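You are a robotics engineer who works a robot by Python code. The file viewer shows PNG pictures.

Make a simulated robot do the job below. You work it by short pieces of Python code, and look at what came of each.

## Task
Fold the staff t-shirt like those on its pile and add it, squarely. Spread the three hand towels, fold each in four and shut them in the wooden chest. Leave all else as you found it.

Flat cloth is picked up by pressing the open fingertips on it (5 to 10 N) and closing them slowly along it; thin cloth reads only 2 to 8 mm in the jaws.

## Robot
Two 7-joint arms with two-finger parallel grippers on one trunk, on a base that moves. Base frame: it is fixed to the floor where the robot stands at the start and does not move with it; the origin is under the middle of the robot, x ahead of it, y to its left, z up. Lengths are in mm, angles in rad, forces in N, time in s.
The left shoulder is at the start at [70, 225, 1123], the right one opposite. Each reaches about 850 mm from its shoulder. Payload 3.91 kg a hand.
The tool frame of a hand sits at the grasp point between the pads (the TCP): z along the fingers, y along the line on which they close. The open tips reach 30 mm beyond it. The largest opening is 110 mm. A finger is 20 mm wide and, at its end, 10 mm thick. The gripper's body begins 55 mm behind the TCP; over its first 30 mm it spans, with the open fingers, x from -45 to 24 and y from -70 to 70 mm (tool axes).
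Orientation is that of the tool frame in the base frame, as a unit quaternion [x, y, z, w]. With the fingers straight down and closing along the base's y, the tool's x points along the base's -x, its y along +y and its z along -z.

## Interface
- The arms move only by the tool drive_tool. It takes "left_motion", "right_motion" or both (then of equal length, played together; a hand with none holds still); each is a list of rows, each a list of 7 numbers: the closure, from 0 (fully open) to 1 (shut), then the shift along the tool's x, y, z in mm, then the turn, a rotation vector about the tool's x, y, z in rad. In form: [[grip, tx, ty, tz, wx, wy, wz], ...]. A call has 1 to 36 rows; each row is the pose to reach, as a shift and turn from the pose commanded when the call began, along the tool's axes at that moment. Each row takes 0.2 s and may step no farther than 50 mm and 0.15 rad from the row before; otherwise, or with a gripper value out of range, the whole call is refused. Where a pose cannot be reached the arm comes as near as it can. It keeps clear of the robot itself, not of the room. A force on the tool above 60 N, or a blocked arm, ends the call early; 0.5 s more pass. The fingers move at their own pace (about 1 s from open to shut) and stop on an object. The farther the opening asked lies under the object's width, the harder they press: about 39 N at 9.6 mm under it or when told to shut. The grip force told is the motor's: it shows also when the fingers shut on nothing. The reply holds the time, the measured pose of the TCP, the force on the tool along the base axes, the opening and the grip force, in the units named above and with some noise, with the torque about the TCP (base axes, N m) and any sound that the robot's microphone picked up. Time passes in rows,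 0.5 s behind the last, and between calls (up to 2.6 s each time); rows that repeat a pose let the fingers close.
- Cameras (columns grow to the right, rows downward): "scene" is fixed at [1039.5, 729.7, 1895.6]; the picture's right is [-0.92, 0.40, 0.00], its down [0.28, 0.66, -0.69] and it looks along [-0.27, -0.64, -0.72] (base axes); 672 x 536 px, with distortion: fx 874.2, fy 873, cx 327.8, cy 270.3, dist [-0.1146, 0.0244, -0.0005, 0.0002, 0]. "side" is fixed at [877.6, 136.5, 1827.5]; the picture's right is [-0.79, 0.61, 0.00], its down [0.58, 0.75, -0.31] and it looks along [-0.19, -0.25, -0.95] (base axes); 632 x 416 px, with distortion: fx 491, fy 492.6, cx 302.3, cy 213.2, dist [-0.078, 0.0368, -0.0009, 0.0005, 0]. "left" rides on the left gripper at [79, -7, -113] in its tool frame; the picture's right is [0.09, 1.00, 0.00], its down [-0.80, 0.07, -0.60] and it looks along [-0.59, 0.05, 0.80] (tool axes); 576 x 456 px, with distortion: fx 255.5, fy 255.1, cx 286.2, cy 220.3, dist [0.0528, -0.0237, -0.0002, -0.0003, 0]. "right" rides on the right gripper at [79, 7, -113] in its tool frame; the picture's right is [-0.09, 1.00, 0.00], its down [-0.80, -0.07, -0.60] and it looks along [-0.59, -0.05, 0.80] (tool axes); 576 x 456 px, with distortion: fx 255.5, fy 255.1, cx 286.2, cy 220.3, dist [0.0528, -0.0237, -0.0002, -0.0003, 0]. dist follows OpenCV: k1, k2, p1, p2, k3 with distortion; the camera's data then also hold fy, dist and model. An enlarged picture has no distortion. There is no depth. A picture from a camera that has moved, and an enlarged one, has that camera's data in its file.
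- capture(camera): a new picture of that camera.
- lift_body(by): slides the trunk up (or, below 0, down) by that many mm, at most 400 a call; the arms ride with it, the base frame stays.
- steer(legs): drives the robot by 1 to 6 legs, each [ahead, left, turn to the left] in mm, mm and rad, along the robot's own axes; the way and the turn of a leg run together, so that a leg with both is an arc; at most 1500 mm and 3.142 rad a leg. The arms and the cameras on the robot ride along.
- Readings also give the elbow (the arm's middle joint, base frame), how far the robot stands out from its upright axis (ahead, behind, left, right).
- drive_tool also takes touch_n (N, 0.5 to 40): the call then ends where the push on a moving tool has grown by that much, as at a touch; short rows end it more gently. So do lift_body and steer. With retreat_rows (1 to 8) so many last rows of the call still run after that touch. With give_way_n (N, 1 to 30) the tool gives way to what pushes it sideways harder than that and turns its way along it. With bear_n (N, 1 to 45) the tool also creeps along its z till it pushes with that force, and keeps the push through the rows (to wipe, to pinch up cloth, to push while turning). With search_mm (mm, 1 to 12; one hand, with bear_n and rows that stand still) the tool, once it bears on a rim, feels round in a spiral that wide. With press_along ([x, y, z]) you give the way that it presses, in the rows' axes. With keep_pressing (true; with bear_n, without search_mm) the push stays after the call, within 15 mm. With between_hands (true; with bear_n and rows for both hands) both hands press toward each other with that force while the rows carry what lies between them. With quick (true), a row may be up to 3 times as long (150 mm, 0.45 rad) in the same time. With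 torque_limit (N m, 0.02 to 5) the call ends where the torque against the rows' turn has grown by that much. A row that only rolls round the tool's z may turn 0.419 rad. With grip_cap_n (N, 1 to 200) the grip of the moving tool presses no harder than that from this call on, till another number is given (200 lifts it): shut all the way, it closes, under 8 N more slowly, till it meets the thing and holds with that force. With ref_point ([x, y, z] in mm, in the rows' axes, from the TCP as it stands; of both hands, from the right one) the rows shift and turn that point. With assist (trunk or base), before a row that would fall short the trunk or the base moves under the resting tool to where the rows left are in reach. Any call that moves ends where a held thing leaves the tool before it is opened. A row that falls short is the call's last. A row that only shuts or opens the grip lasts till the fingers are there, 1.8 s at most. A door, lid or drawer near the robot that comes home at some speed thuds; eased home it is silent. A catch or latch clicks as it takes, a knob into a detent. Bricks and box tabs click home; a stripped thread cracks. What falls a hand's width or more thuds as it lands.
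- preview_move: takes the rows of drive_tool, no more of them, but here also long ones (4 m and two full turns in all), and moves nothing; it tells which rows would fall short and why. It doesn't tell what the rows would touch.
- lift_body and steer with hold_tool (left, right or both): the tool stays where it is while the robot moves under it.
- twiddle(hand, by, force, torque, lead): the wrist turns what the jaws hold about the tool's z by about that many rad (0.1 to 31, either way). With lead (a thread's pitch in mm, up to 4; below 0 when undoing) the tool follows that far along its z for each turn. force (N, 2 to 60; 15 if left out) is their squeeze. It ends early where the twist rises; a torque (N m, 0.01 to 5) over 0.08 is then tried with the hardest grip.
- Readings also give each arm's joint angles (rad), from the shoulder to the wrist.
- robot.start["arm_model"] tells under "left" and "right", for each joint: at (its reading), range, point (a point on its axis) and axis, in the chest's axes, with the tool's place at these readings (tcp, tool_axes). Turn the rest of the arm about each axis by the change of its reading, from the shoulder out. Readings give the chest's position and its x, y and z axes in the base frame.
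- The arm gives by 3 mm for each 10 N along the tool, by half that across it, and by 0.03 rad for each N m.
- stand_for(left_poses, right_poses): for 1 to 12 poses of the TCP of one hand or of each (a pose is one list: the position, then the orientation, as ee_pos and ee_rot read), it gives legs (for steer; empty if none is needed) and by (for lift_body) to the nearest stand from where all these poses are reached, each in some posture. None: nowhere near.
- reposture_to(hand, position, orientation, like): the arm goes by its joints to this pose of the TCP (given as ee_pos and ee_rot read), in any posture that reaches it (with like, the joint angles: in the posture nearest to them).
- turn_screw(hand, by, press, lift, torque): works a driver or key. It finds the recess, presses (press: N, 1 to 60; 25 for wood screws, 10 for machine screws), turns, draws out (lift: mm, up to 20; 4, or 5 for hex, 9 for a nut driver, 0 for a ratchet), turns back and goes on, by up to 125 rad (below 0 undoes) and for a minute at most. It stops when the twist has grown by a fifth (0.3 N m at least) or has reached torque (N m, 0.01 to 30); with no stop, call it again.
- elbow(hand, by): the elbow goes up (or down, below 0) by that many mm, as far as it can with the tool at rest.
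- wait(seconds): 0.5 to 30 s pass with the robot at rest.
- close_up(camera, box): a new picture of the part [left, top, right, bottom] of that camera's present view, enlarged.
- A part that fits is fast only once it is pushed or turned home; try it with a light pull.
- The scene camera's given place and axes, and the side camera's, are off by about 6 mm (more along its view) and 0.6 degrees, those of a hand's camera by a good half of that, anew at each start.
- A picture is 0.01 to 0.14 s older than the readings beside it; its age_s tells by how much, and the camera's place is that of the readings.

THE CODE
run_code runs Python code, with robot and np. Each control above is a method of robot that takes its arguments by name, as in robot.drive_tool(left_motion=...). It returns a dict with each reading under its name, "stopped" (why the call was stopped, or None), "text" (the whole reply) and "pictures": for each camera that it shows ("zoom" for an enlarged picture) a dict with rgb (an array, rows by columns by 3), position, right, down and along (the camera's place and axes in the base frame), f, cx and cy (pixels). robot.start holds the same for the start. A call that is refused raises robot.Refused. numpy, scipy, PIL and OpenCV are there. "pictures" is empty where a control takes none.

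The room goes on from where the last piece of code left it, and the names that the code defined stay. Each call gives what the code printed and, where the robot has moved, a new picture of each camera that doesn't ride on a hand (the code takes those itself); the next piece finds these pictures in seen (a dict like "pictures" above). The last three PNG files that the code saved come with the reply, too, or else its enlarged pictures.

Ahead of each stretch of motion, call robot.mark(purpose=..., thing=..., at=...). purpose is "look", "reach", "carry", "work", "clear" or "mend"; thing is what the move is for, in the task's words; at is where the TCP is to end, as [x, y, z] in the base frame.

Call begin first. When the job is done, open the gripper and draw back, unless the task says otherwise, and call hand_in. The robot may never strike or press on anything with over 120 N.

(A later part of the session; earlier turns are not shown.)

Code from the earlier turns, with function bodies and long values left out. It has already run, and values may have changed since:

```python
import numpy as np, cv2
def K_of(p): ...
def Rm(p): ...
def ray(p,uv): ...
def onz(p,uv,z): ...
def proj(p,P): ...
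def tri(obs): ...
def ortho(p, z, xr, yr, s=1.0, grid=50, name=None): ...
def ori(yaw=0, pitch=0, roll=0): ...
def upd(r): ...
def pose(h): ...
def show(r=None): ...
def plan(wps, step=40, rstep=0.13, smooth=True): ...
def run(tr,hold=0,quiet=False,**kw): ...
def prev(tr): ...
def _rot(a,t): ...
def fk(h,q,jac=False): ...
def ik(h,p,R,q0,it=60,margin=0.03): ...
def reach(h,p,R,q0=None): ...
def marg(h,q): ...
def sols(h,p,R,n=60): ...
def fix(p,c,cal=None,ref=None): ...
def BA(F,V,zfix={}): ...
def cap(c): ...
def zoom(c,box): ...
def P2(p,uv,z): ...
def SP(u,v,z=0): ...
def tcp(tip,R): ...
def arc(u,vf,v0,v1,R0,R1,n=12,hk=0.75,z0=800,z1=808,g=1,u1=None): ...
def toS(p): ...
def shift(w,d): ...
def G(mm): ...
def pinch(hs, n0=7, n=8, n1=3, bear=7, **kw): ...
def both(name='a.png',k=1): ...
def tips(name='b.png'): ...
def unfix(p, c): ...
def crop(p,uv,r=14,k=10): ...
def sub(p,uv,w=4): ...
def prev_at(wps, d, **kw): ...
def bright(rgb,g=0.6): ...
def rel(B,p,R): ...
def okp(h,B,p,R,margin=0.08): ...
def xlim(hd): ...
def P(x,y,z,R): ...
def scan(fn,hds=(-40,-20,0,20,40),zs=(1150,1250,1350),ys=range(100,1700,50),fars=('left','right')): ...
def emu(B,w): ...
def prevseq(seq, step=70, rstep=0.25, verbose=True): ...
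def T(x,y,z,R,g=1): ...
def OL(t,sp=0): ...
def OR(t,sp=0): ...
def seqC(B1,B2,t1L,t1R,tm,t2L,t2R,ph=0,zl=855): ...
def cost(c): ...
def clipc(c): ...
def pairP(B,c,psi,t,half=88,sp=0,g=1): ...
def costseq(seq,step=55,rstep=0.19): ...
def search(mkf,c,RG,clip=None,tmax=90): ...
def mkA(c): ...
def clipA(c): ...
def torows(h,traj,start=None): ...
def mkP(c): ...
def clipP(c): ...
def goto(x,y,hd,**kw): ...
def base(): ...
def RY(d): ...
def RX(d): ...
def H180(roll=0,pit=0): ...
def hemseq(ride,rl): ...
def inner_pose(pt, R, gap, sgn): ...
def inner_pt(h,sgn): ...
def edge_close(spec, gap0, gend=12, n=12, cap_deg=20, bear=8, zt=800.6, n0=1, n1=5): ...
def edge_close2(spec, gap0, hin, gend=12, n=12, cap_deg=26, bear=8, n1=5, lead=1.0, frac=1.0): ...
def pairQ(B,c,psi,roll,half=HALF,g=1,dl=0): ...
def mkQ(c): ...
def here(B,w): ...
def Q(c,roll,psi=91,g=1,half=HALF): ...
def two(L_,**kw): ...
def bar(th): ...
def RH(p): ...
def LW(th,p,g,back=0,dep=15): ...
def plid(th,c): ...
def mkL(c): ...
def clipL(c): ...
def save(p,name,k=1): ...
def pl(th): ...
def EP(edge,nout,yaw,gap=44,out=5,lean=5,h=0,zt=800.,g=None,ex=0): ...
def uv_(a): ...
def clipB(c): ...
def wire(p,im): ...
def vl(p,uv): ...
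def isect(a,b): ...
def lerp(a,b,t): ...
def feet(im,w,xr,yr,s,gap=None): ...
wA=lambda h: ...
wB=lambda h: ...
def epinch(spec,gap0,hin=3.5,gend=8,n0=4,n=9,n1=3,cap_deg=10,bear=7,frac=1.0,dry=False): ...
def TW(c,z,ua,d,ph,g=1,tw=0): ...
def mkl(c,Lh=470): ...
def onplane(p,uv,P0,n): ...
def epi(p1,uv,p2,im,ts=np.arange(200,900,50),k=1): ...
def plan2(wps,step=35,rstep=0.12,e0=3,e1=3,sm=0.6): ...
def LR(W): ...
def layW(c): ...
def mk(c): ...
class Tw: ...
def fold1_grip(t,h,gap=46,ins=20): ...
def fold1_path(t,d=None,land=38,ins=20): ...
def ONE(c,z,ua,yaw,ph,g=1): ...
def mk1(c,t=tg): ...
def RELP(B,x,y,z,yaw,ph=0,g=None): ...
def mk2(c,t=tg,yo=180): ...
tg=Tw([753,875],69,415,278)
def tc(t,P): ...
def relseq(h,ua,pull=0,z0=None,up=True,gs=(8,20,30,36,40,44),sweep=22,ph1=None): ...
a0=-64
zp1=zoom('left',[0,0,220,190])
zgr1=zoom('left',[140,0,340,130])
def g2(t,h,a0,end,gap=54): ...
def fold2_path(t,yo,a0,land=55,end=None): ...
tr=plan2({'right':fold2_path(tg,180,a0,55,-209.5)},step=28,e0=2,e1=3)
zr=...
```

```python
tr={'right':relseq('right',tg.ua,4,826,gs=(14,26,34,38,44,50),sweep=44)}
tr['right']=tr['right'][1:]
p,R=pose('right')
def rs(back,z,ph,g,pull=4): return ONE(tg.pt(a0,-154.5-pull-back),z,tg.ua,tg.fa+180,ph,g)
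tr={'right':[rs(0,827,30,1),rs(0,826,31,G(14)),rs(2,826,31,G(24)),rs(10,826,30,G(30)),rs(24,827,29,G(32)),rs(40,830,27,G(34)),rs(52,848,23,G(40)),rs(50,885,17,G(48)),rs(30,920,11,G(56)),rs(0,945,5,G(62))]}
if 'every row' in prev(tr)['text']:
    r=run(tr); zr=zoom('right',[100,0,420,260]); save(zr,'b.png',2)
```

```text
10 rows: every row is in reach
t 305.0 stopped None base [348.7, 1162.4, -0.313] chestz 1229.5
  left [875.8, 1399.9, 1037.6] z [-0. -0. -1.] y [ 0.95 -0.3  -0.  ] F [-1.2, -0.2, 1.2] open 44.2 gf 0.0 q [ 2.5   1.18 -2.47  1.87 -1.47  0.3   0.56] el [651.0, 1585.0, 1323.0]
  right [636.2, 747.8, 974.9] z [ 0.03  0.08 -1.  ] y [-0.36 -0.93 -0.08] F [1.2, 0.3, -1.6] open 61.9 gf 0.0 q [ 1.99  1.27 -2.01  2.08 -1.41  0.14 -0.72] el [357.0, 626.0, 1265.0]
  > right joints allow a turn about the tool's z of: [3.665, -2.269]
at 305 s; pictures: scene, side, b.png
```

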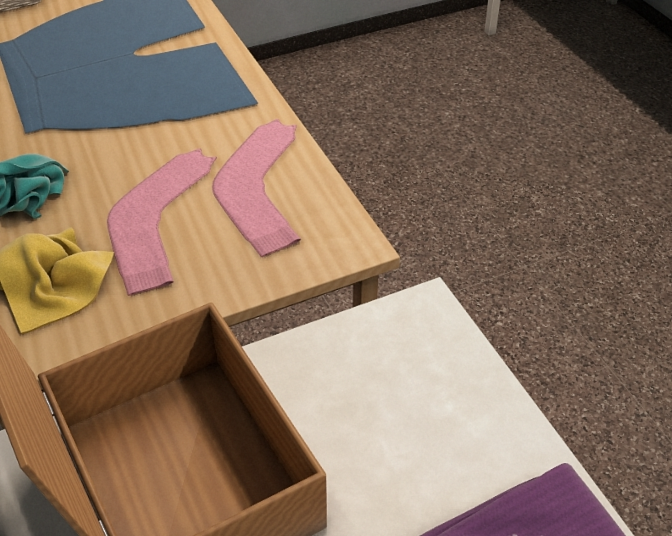

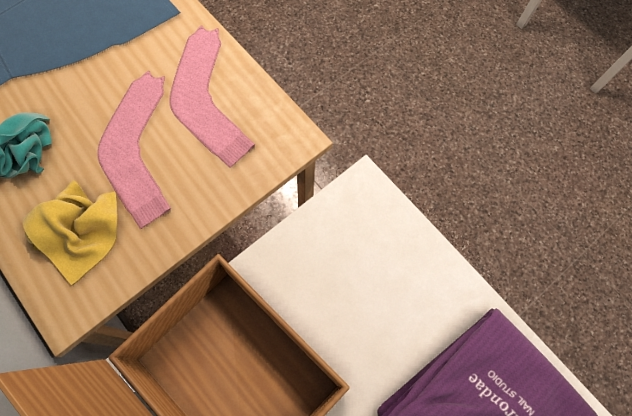

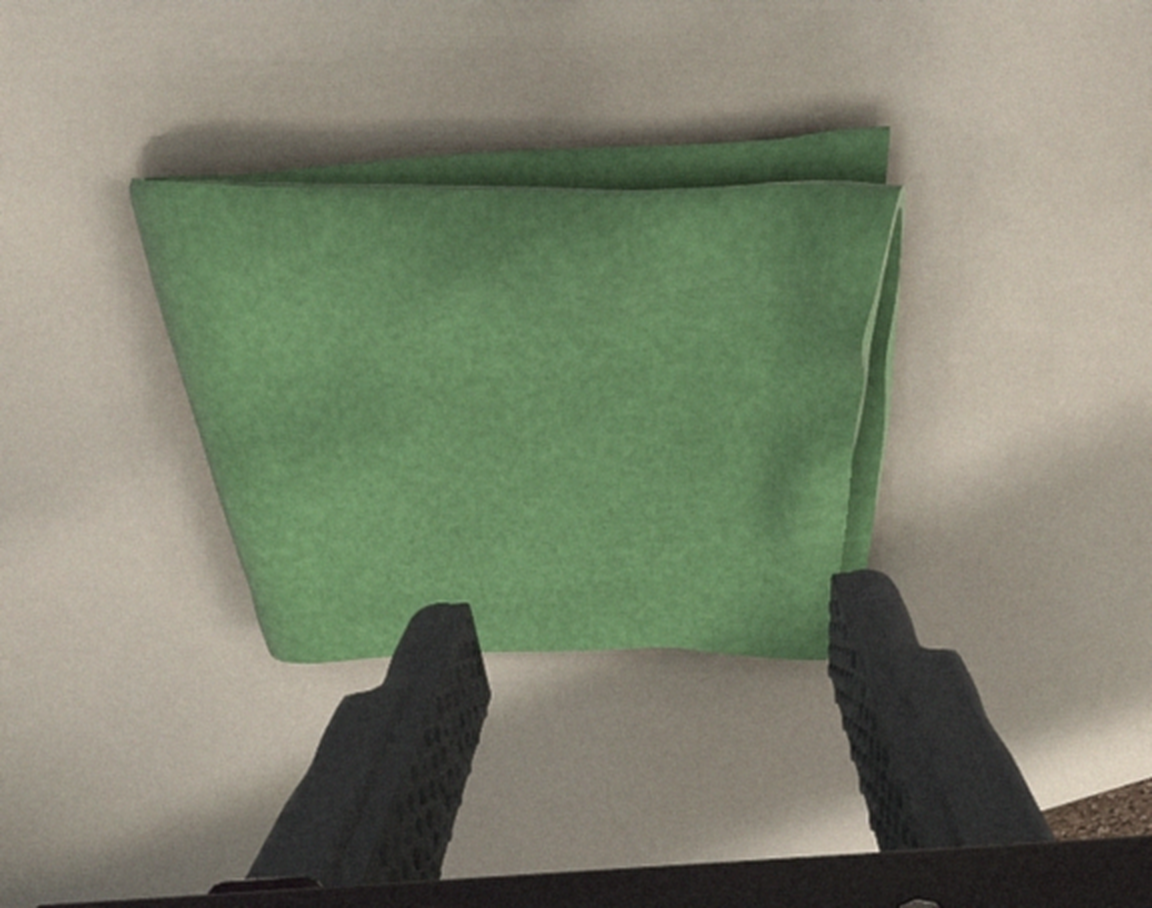

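```python
print('spine',tc(tg,onz(zr,np.array([[132,188],[200,430],[272,655]])/2,815)))
print('top corners',tc(tg,onz(zr,np.array([[902,187],[826,658]])/2,819)),'low corner',tc(tg,onz(zr,np.array([[888,128]])/2,806)))
print('near edge',tc(tg,onz(zr,np.array([[300,662],[600,648]])/2,818)))
# chest interior from the fixed cameras
sc_=cap('scene'); sd_=cap('side')
zs_=zoom('scene',[0,280,350,536]); zd_=zoom('side',[90,240,360,416])
save(zs_,'a.png',1.6); save(zd_,'b.png',1.6)
```

```text
spine [[   9.   -12.8]
 [ -53.7   -5.7]
 [-132.9   -0. ]]
top corners [[  -7.3 -213.2]
 [-140.2 -196.7]] low corner [[   4.4 -210.6]]
near edge [[-134.5  -11.4]
 [-133.6 -120.4]]
at 305 s; pictures: a.png, b.png
```

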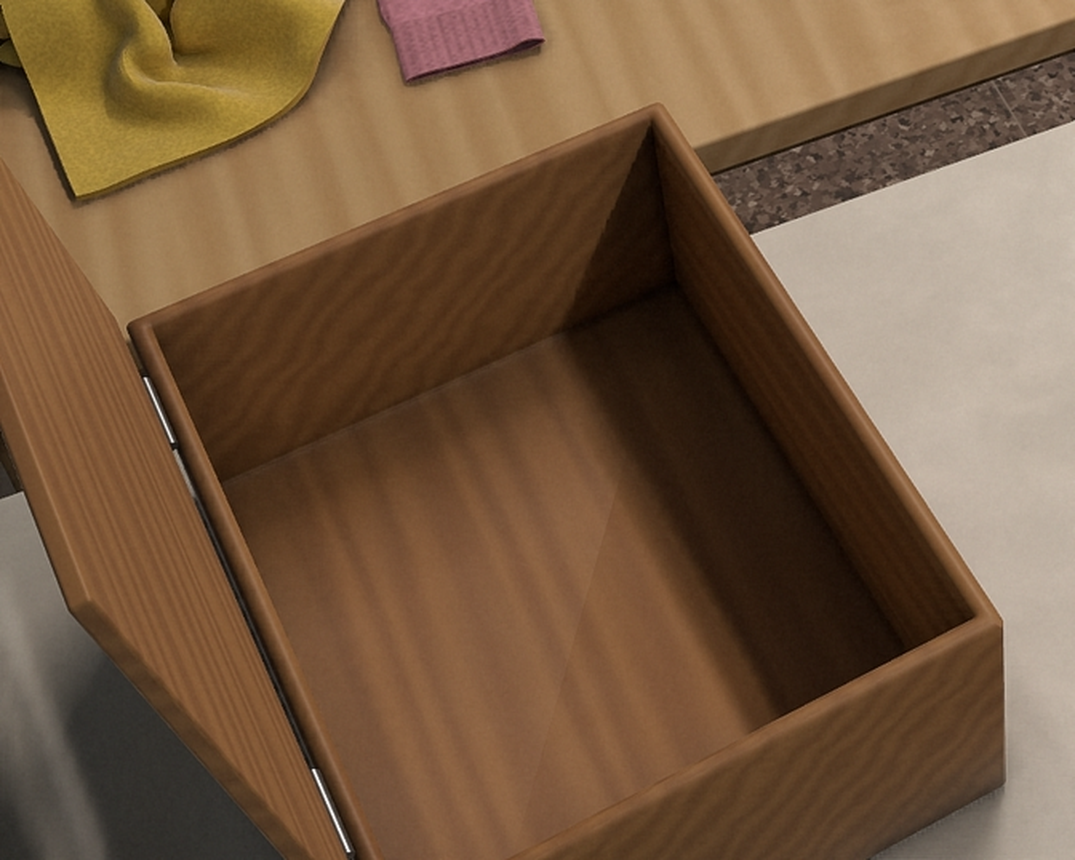

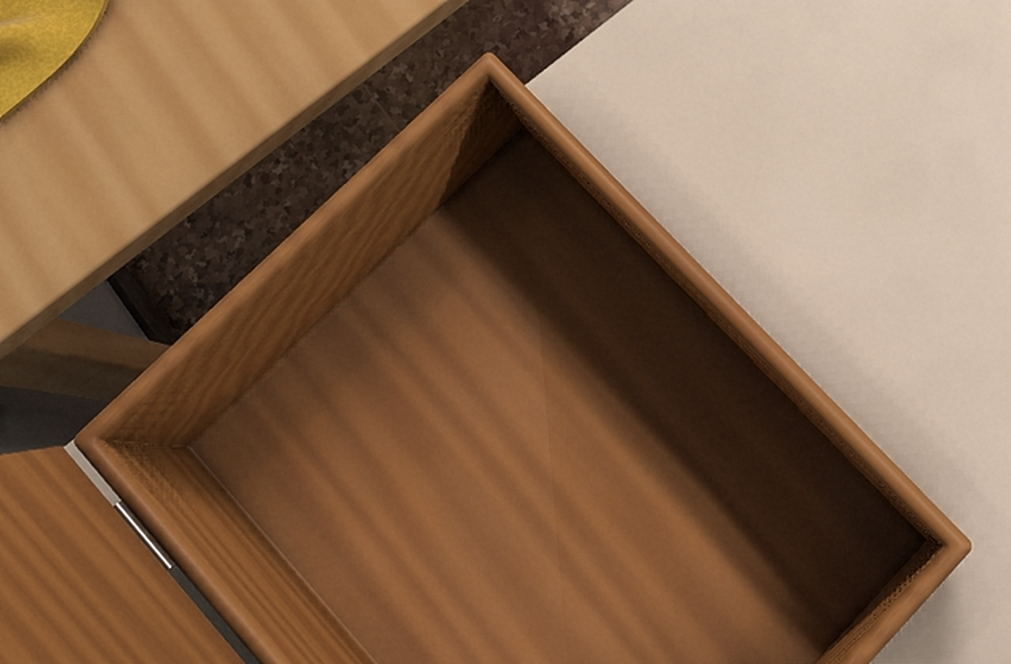

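```python
for nm,u1,u2 in[('rim FR',(652,120),(491,78)),('rim BR',(152,328),(103,440)),('rim FL',(976,615),(942,543)),('floor FR',(677,284),(527,128))]:
    print(nm,tri([(zs_,np.array(u1)/1.6),(zd_,np.array(u2)/1.6)]))
print(onz(zd_,np.array([[190,447],[527,128]])/1.6,810))
```

```text
rim FR (array([ 874.7, -118.8,  937.6]), [0.1, 0.1])
rim BR (array([1122.5,  -88.9,  935.3]), [0.5, 0.5])
rim FL (array([834.4, 194.8, 934.7]), [1.3, 1.3])
floor FR (array([ 874.6, -119.1,  807.4]), [0.2, 0.2])
[[1120.50124876  -87.85181292  810.        ]
 [ 874.38598251 -118.35365142  810.        ]]
at 305 s; pictures: none, as the robot has not moved
```

```python
ch=Tw([978,53],97.2,316,249)
def put_path(zf=808,hang=182,b0=-132,b1=66,a=0):
    O=lambda b,z,ph,g=1: ONE(ch.pt(a,b),z,ch.ua+180,ch.fa+180,ph,g)
    return [O(b0,936+hang+28,0),O(b0,zf+hang+22,0),O(b0+30,zf+hang-12,3),O(lerp(b0,b1,0.55),zf+hang*0.5+8,8),O(b1-14,zf+36,5),O(b1,zf+26,3)]
def mkp(c):
    B=(c['x'],c['y'],c['hd'],1230); PL=RELP(B,430,390,1010,-90)
    return [(B,PL,w) for w in put_path()]
for x,y,hd in[(430,260,-5),(430,260,-15),(430,300,-15),(400,260,-5),(420,330,-25),(440,240,0)]:
    print(x,y,hd,costseq(mkp(dict(x=x,y=y,hd=hd))))
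def g3(t,h,a0,b0,na,gap=62): return EP(t.pt(a0,b0),uv_(na),na+90,gap=gap,lean=11,h=h,out=6)
tr=plan2({'right':[g3(tg,70,-65,-5,66),g3(tg,3,-65,-5,66)]},step=[40,25],e0=2,e1=3)
robot.mark(purpose='reach',thing='green hand towel',at=[float(v) for v in tr['right'][-1][0]])
if 'every row' in prev(tr)['text']:
    r=run(tr); save(zoom('right',[100,0,420,260]),'a.png',1.6)
    epinch({'right':1},62,hin=13,gend=20,cap_deg=25,dry=True)
```

```text
430 260 -5 0
430 260 -15 0
430 300 -15 7.5
400 260 -5 0
420 330 -25 48.0
440 240 0 0
10 rows: every row is in reach
t 307.9 stopped None base [348.7, 1162.3, -0.313] chestz 1230.4
  left [875.6, 1399.7, 1038.4] z [-0. -0. -1.] y [ 0.95 -0.3  -0.  ] F [-2.6, -1.1, 2.0] open 44.2 gf 0.0 q [ 2.5   1.18 -2.47  1.87 -1.47  0.3   0.57] el [651.0, 1585.0, 1323.0]
  right [681.9, 877.3, 840.2] z [-0.08 -0.17 -0.98] y [-0.39 -0.9   0.19] F [2.6, -2.4, -1.2] open 61.5 gf 0.1 q [ 1.69  0.5  -2.17  1.87 -1.21 -0.08 -0.13] el [565.0, 719.0, 1251.0]
  > right joints allow a turn about the tool's z of: [3.142, -2.967]
every row is in reach
at 308 s; pictures: scene, side, a.png
```

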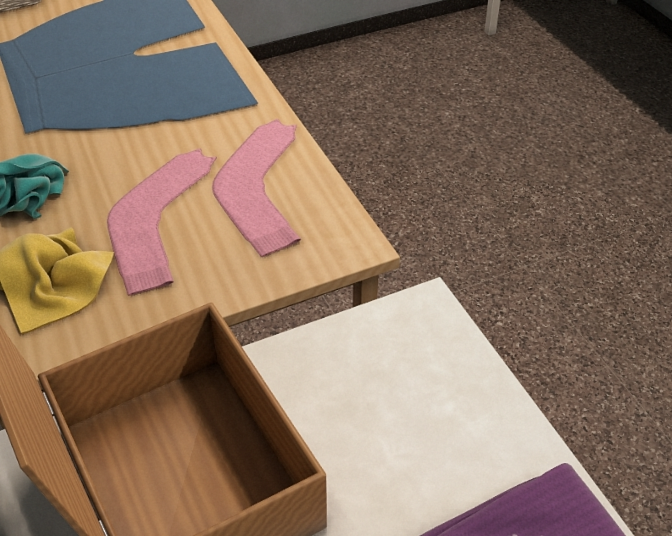

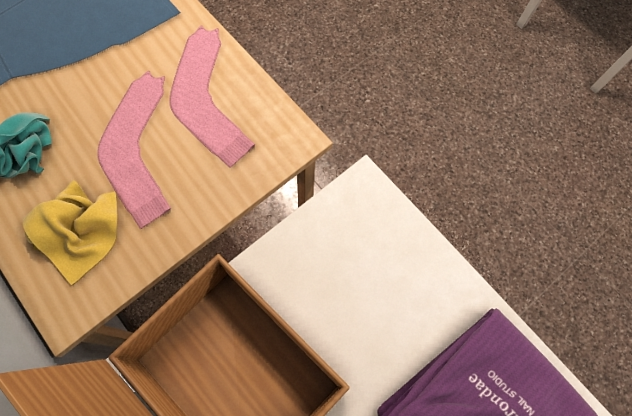

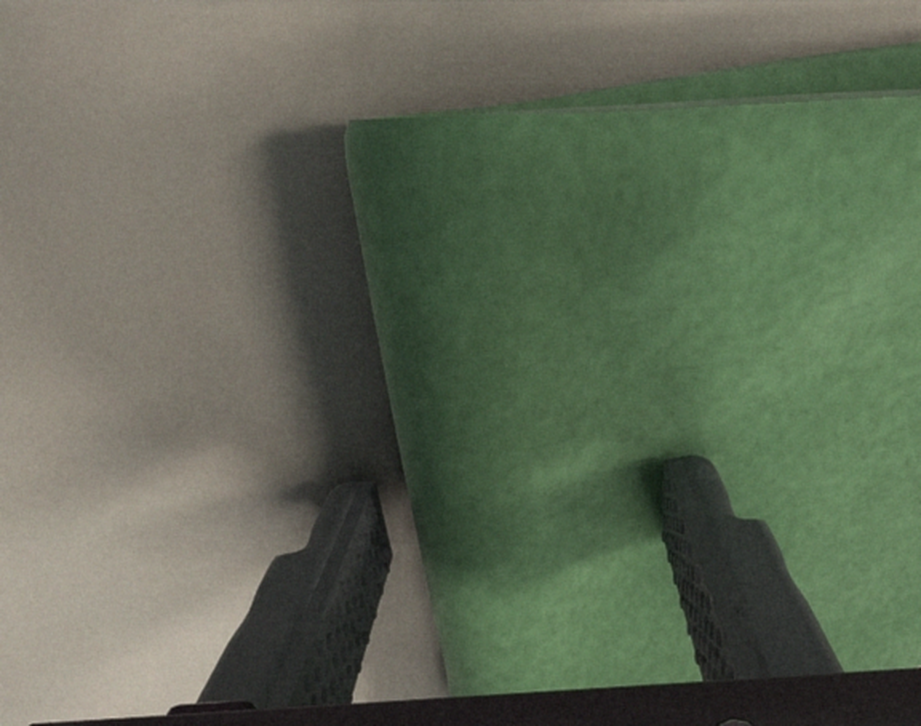

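```python
r=epinch({'right':1},62,hin=12,gend=18,cap_deg=24,n0=3,n=10,n1=3,bear=8); save(zoom('right',[100,0,420,260]),'a.png',1.6)
```

```text
t 311.7 stopped None base [348.7, 1162.3, -0.313] chestz 1230.4
  left [875.1, 1400.0, 1038.6] z [-0. -0. -1.] y [ 0.95 -0.3  -0.  ] F [-0.2, 0.5, 1.7] open 44.2 gf 0.0 q [ 2.5   1.17 -2.47  1.87 -1.47  0.3   0.57] el [651.0, 1585.0, 1324.0]
  right [677.0, 864.0, 837.4] z [-0.16 -0.37 -0.91] y [-0.37 -0.84  0.41] F [0.9, -1.5, 9.9] open 12.6 gf 39.0 q [ 1.66  0.32 -2.2   1.76 -1.38 -0.06 -0.05] el [597.0, 760.0, 1244.0]
  > right joints allow a turn about the tool's z of: [2.967, -2.967]
at 312 s; pictures: scene, side, a.png
```

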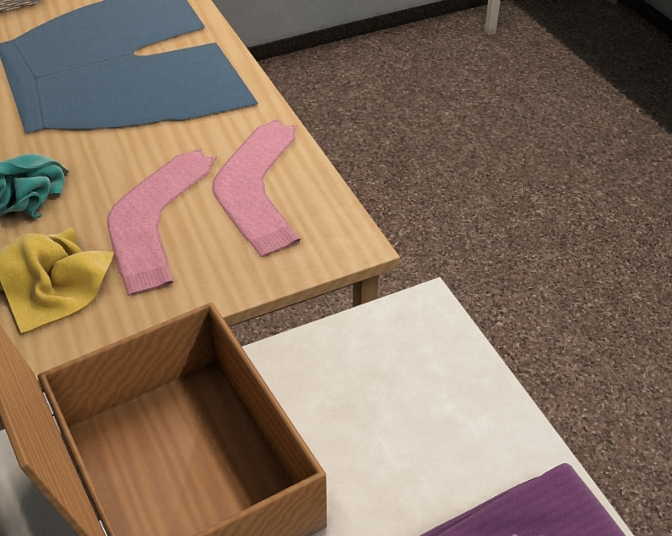

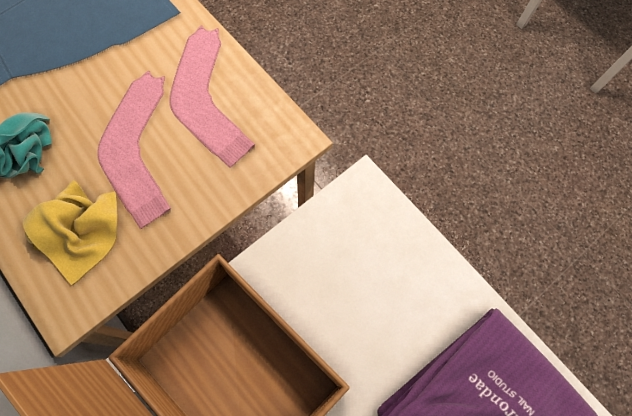

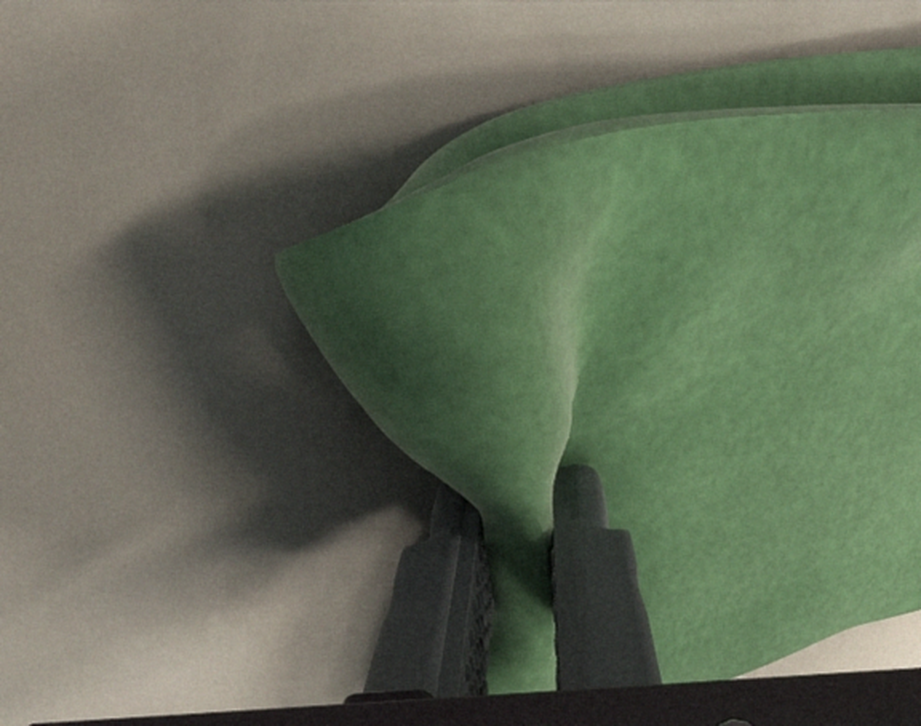

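```python
BC=(420,262,-6,1230)
PP=put_path(hang=160,b0=-125,b1=50)
cw=emu(BC,PP[0]); print(cw[0],tc(tg,cw[0]))
O=lambda b,z,ph: ONE(tg.pt(-65,b),z,66+180,66+90,ph)
tr=plan2({'right':[O(-52,835,22),O(-100,930,10),O(-140,1010,2),cw]},step=[20,32,36,40],e0=2,e1=3)
robot.mark(purpose='carry',thing='green hand towel',at=[float(v) for v in PP[-1][0]])
if 'every row' in prev(tr)['text']:
    r=run(tr); a,b=both('a.png',1.3)
```

```text
[ 841.92950606  720.35230788 1154.4       ] [[ 138.4 -112.5]]
16 rows: every row is in reach
t 316.2 stopped None base [348.7, 1162.3, -0.313] chestz 1230.4
  left [875.6, 1399.5, 1038.5] z [-0. -0. -1.] y [ 0.95 -0.3  -0.  ] F [0.7, 0.5, 0.7] open 44.2 gf 0.0 q [ 2.51  1.18 -2.47  1.88 -1.47  0.3   0.56] el [650.0, 1586.0, 1323.0]
  right [840.4, 718.2, 1149.1] z [-0.01  0.   -1.  ] y [-0.08 -1.   -0.  ] F [-0.8, -2.6, -1.3] open 12.2 gf 37.6 q [ 2.28  0.32 -2.5   1.06 -1.38  0.89 -1.3 ] el [539.0, 777.0, 1407.0]
  > right joints allow a turn about the tool's z of: [4.363, -1.745]
at 316 s; pictures: scene, side, a.png
```

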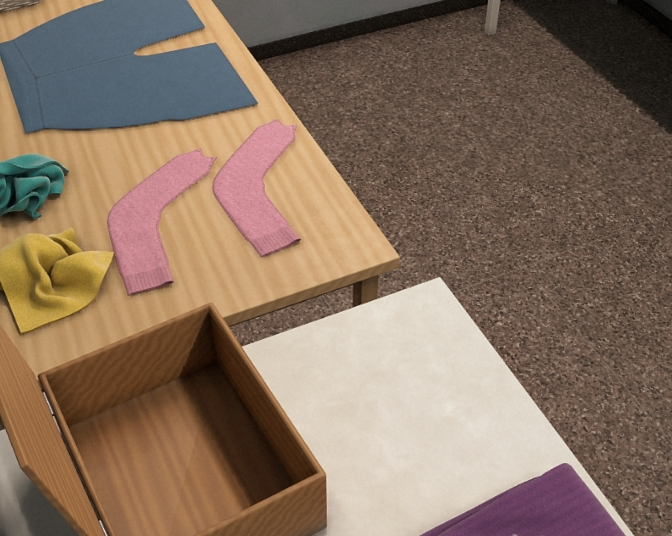

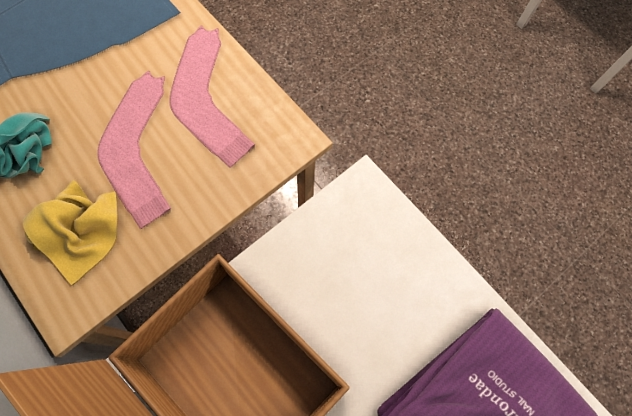

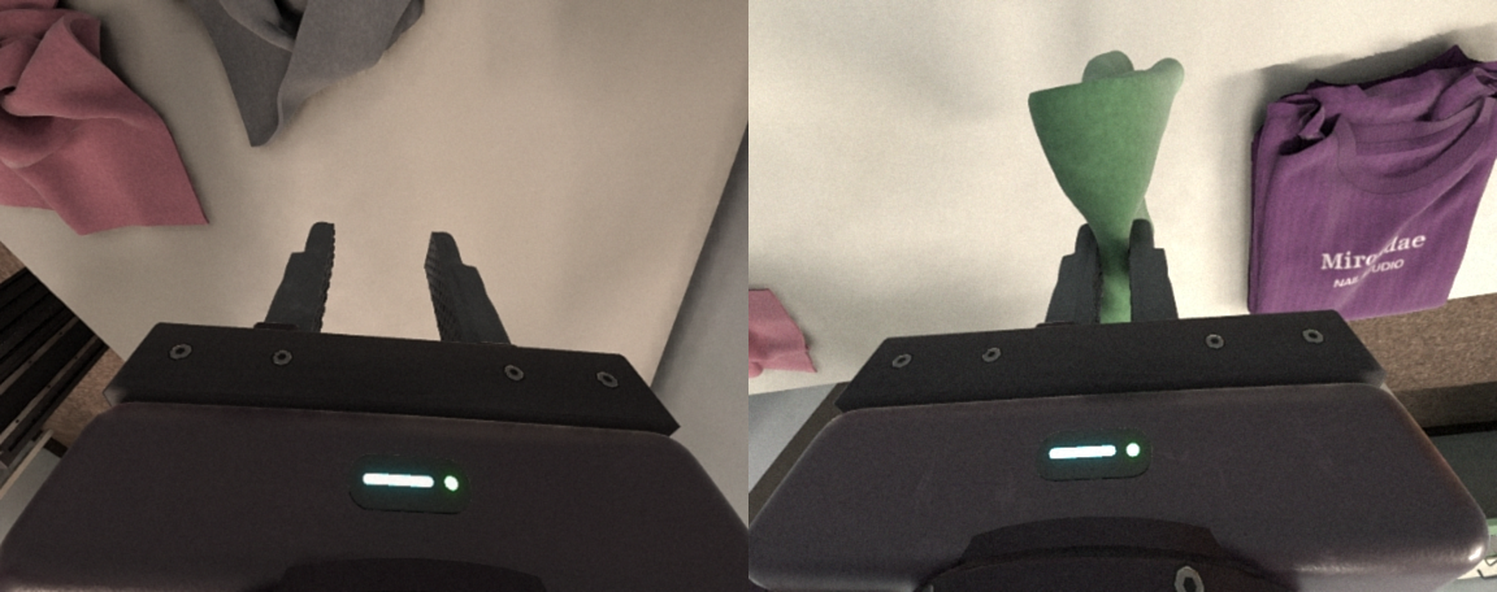

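```python
goto(*BC[:3])
zs_=zoom('scene',[30,180,330,480]); zd_=zoom('side',[90,190,360,416]); save(zs_,'a.png',1.5); save(zd_,'b.png',1.5); save(cap('right'),'c.png',1.3)
```

```text
t 323.9 stopped None base [414.5, 254.8, -0.104] chestz 1230.4
  left [884.5, 593.1, 1038.2] z [-0. -0. -1.] y [ 0.99 -0.11 -0.  ] F [-0.7, -0.9, 1.6] open 44.2 gf 0.1 q [ 2.51  1.18 -2.47  1.88 -1.47  0.3   0.56] el [627.0, 731.0, 1323.0]
  right [983.3, -81.9, 1149.8] z [-0.01 -0.   -1.  ] y [ 0.12 -0.99 -0.  ] F [0.5, -2.6, -2.8] open 12.2 gf 37.3 q [ 2.28  0.32 -2.5   1.06 -1.38  0.89 -1.3 ] el [677.0, -84.0, 1407.0]
at 325 s; pictures: scene, side, a.png, b.png, c.png
```

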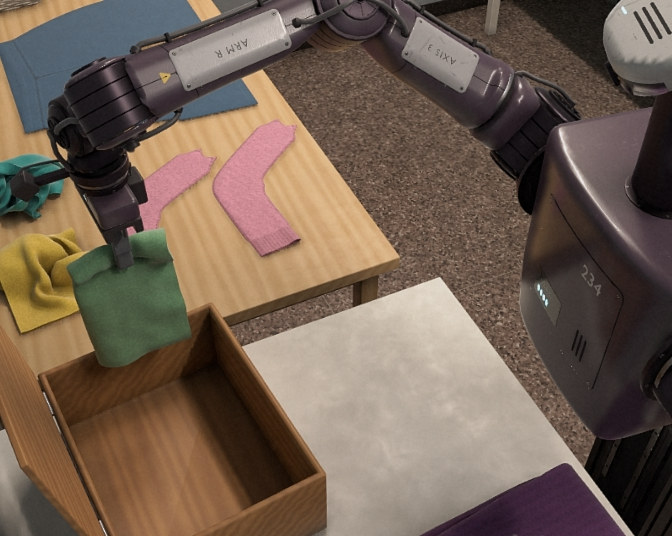

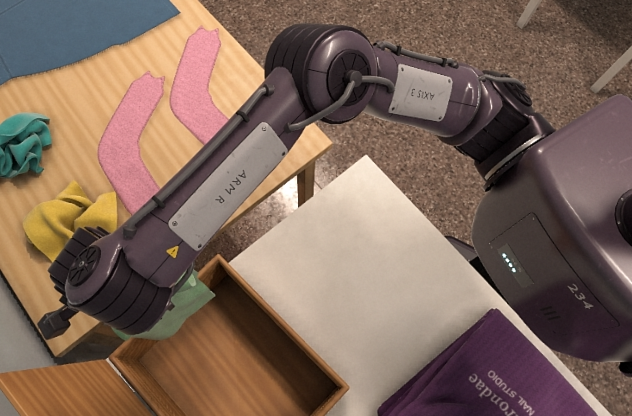

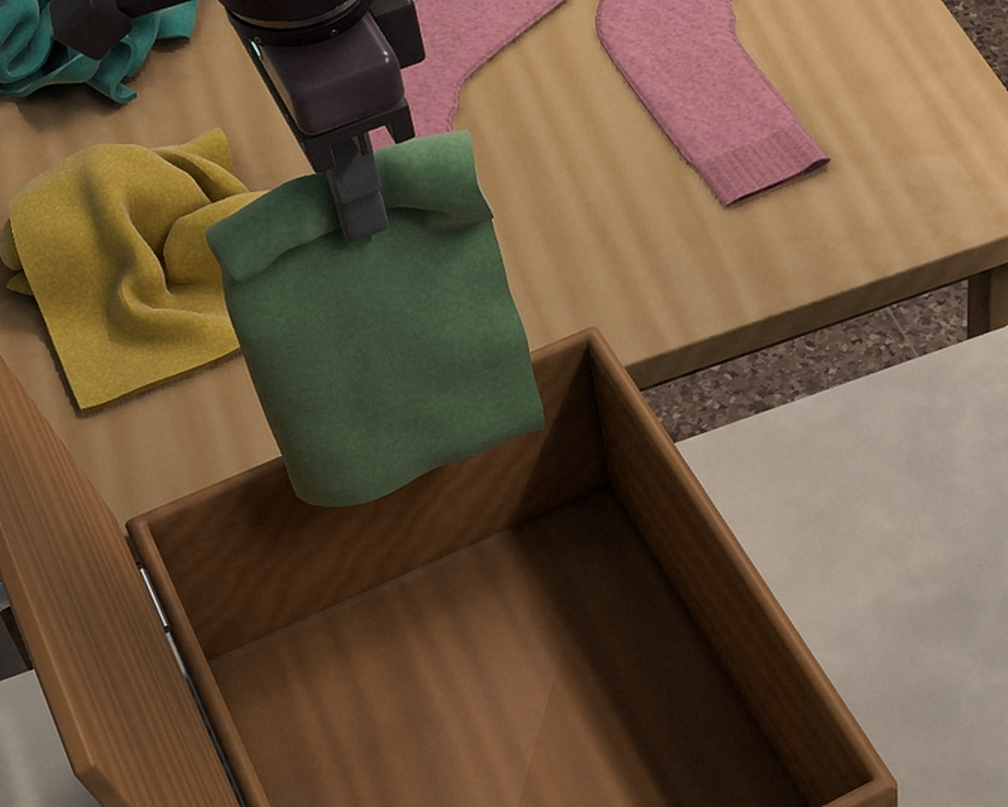

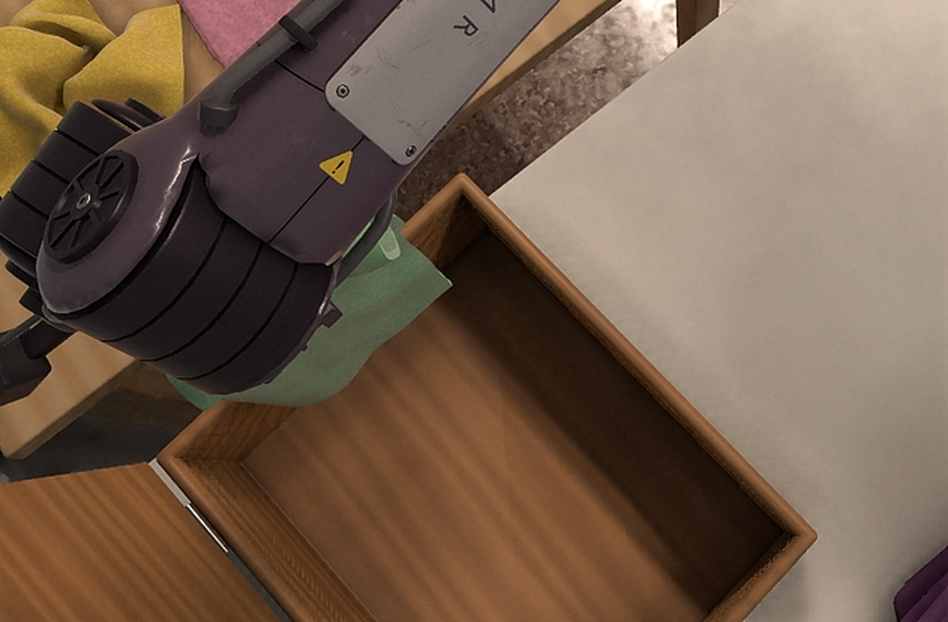

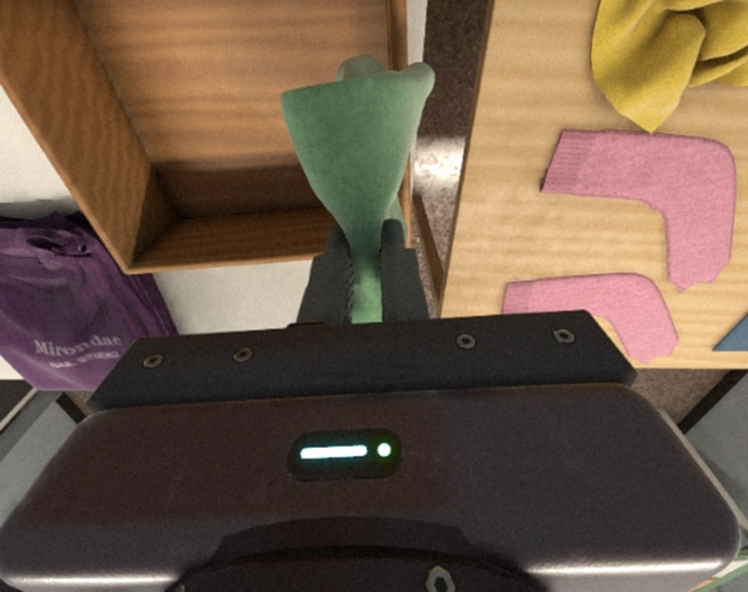

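```python
X=tri([(zs_,np.array([544,429])/1.5),(zd_,np.array([452,284])/1.5)]); print(X,tc(ch,X[0]))
p,R=pose('right'); print('tip',tc(ch,p),p[2]-30)
for uv in[(300,497),(350,506),(430,470)]:
    for bb in(-160,-135,-110):
        P=onplane(zs_,np.array(uv)/1.5,np.r_[ch.pt(0,bb),0],np.r_[ch.u,0]); print(uv,tc(ch,P),P[2].round())
```

```text
(array([916. , -71.7, 934.1]), [1.2, 1.2]) [[ -77.1 -115.9]]
tip [[ -11.6 -134.5]] 1119.8
(300, 497) [[  48.6 -160. ]] 907.0
(300, 497) [[  51.6 -135. ]] 937.0
(300, 497) [[  54.6 -110. ]] 967.0
(350, 506) [[  24.5 -160. ]] 884.0
(350, 506) [[  28.3 -135. ]] 914.0
(350, 506) [[  32. -110.]] 945.0
(430, 470) [[ -22.7 -160. ]] 885.0
(430, 470) [[ -17.6 -135. ]] 916.0
(430, 470) [[ -12.4 -110. ]] 947.0
at 325 s; pictures: none, as the robot has not moved
```

```python
zs_=zoom('scene',[60,220,210,375]); zd_=zoom('side',[105,255,225,350]); save(bright(zs_['rgb'],0.7),'a.png',1.6); save(bright(zd_['rgb'],0.8),'b.png',1.6); save(zoom('right',[190,20,370,200]),'c.png',1.6)
```

```text
at 326 s; pictures: a.png, b.png, c.png
```

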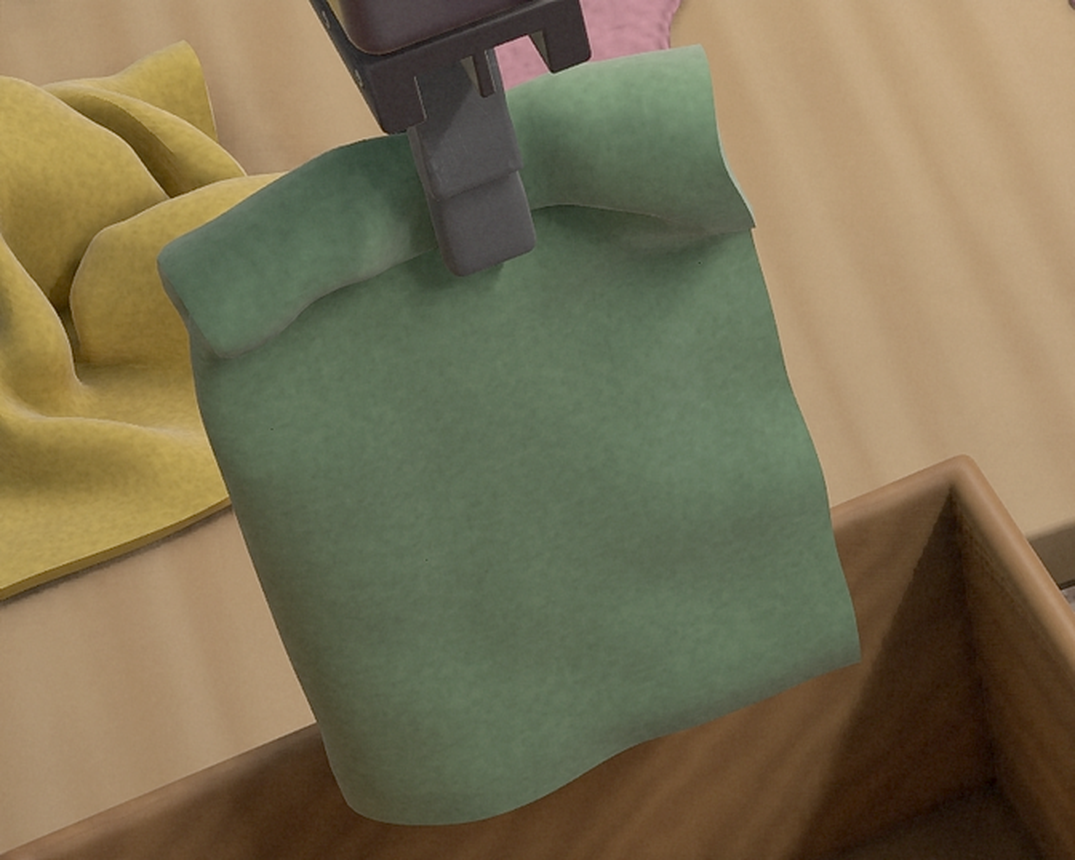

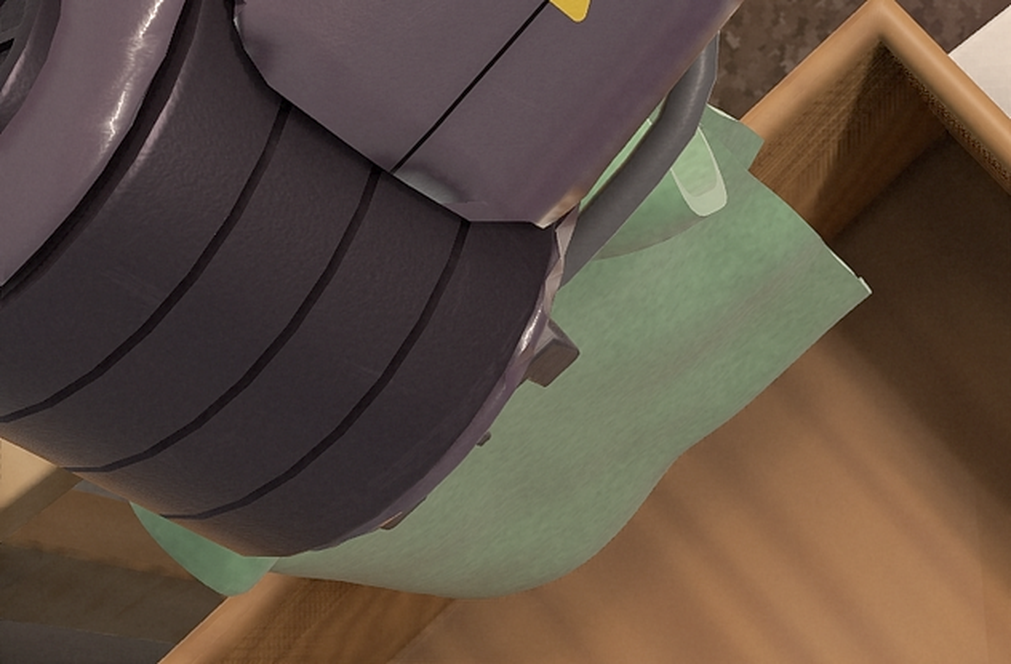

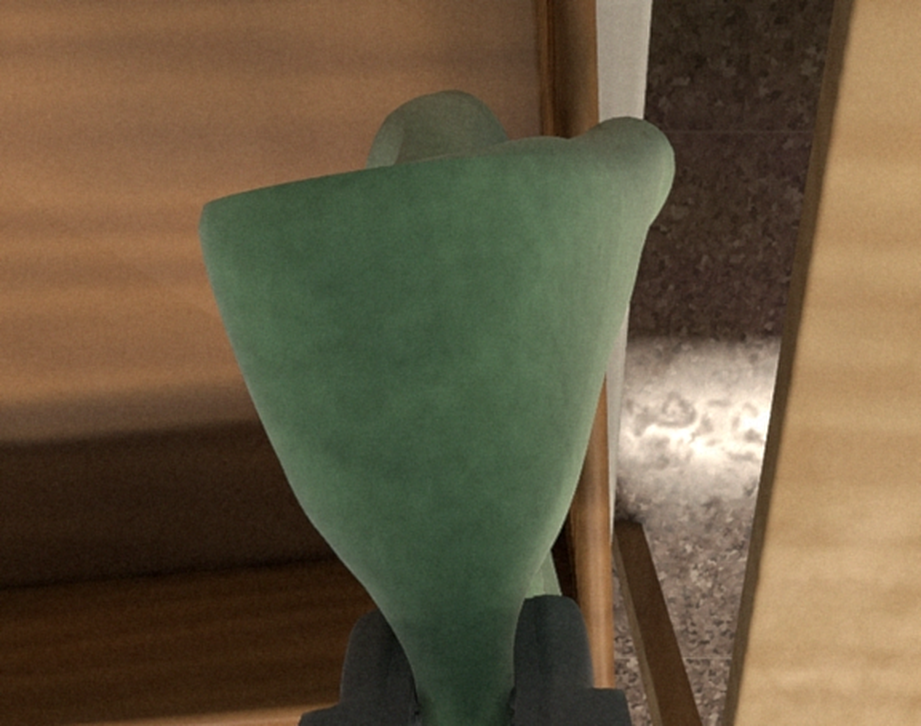

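```python
for nm,u1,u2 in[('spine corner',(753,224),(714,212)),('bottom corner',(858,660),(868,294))]:
    X=tri([(zs_,np.array(u1)/1.6),(zd_,np.array(u2)/1.6)]); print(nm,X,tc(ch,X[0]))
for nm,u2 in[('top-half corner?',(757,140)),('far one',(235,595))]:
    for z in(940,980,1020,1060,1100): P=onz(zd_,np.array(u2)/1.6,z); print(nm,z,tc(ch,P))
for bb in(-150,-135,-120):
    P=onplane(zs_,np.array([703,47])/1.6,np.r_[ch.pt(0,bb),0],np.r_[ch.u,0]); print('loop top',tc(ch,P),P[2].round())
print(proj(zs_,np.array([p+R.apply([0,-11,30])]))*1.6)
```

```text
spine corner (array([ 924.5,  -60.1, 1112.3]), [1.7, 1.7]) [[ -67.3 -105.5]]
bottom corner (array([916.8, -62.8, 947.9]), [0.3, 0.3]) [[ -75.2 -107.2]]
top-half corner? 940 [[ -81.5 -161. ]]
top-half corner? 980 [[ -81.8 -149.5]]
top-half corner? 1020 [[ -82. -138.]]
top-half corner? 1060 [[ -82.3 -126.5]]
top-half corner? 1100 [[ -82.5 -115. ]]
far one 940 [[  91.7 -167.4]]
far one 980 [[  83.7 -155.6]]
far one 1020 [[  75.7 -143.8]]
far one 1060 [[  67.6 -132.1]]
far one 1100 [[  59.6 -120.3]]
loop top [[ -77.5 -150. ]] 1127.0
loop top [[ -73.4 -135. ]] 1141.0
loop top [[ -69.2 -120. ]] 1155.0
[[483.35196958 239.83950942]]
at 326 s; pictures: none, as the robot has not moved
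```

```python
zr=zoom('right',[190,20,370,200]); zd_=zoom('side',[105,255,225,350]); zs_=zoom('scene',[60,220,210,375])
ts=np.arange(600,1100,20)
im=cv2.resize(bright(zr['rgb'],0.9),None,fx=1.6,fy=1.6)
epi(zd_,np.array([235,595])/1.6,zr,im,ts=np.arange(760,1000,25),k=1.6); epi(zs_,np.array([352,810])/1.6,zr,im,ts=np.arange(1130,1330,25),k=1.6)
save(im,'a.png'); save(bright(zd_['rgb'],0.8),'b.png',1.6); save(bright(zs_['rgb'],0.7),'c.png',1.6)
```

```text
at 326 s; pictures: a.png, b.png, c.png
```

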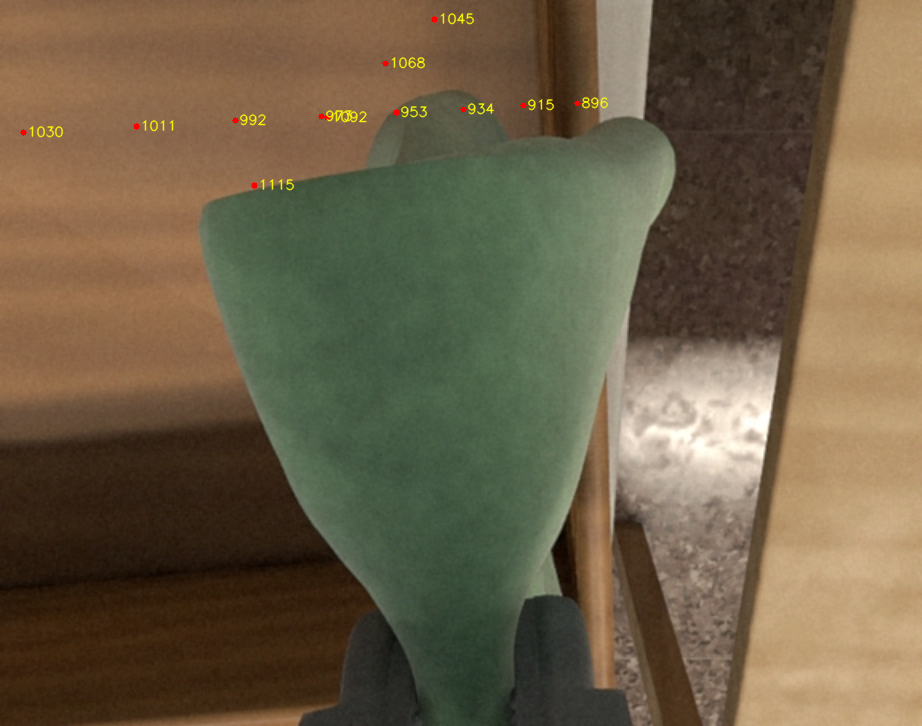

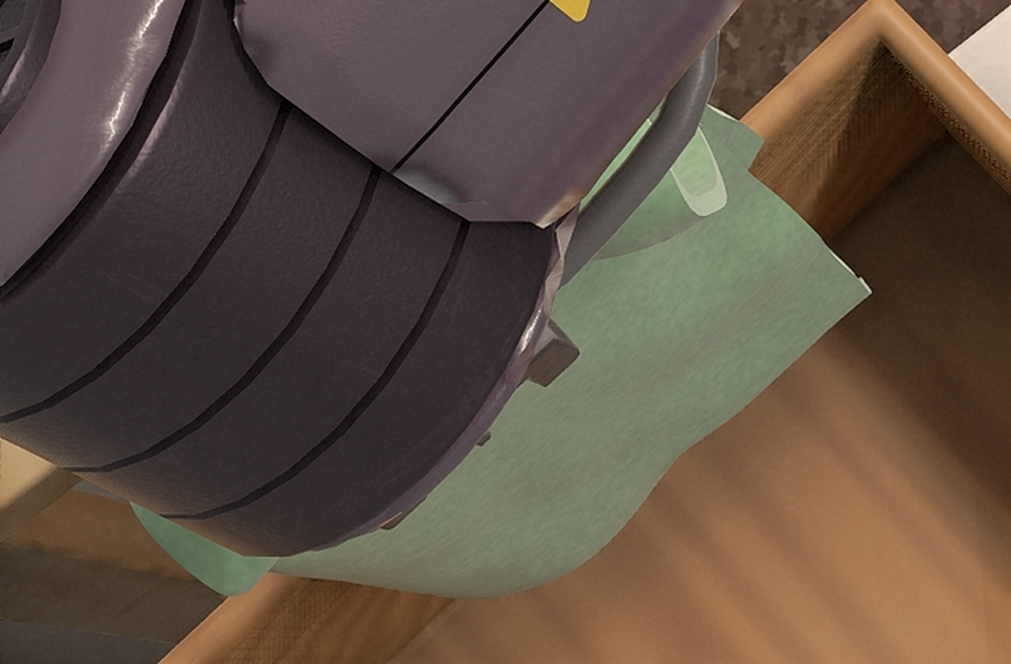

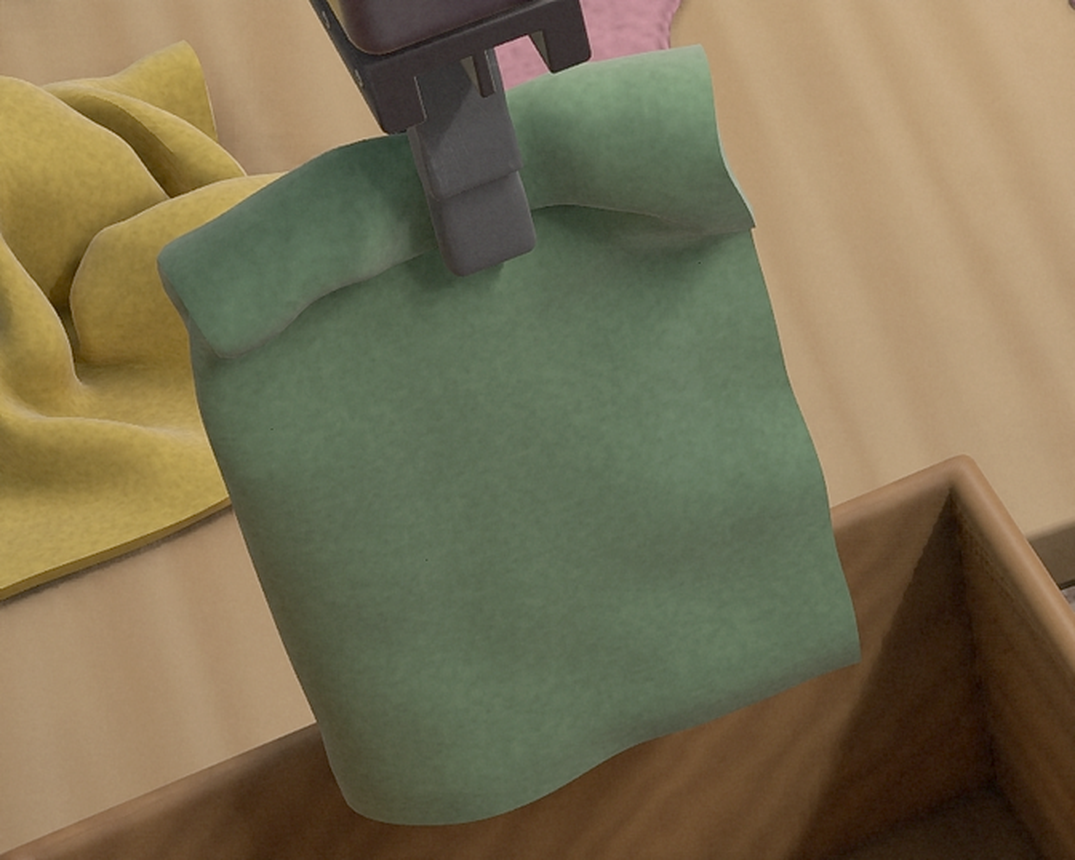

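```python
def put_path(zf=808,hang=178,b0=-118,b1=80,a=0):
    O=lambda b,z,ph,g=1: ONE(ch.pt(a,b),z,ch.ua+180,ch.fa+180,ph,g)
    return [O(b0,zf+hang+75,0),O(b0,zf+hang+24,0),O(b0+26,zf+hang-4,2),O(b0+75,zf+hang-38,6),O(lerp(b0,b1,0.68),zf+hang*0.45,6),O(b1-16,zf+34,0),O(b1,zf+20,-5)]
tr=plan2({'right':put_path()},step=[30,30,24,24,24,22,16],e0=2,e1=2)
if 'every row' in prev(tr)['text']:
    r=run(tr); zs_=zoom('scene',[0,280,350,536]); save(zs_,'a.png',1.5); zr=zoom('right',[60,0,520,300]); save(zr,'b.png',1.8)
```

```text
18 rows: every row is in reach
t 330.4 stopped None base [414.6, 254.6, -0.106] chestz 1229.5
  left [884.7, 591.8, 1038.6] z [-0. -0. -1.] y [ 0.99 -0.11 -0.  ] F [-0.4, -1.4, 1.6] open 44.2 gf 0.0 q [ 2.51  1.18 -2.47  1.88 -1.48  0.3   0.57] el [627.0, 730.0, 1322.0]
  right [968.6, 128.6, 858.1] z [-0.01  0.08 -1.  ] y [ 0.13 -0.99 -0.08] F [0.8, -4.5, -0.9] open 12.2 gf 37.1 q [ 1.66  0.18 -2.15  1.18 -1.    0.34 -0.74] el [750.0, -46.0, 1247.0]
  > right joints allow a turn about the tool's z of: [4.014, -2.443]
at 330 s; pictures: scene, side, a.png, b.png
```

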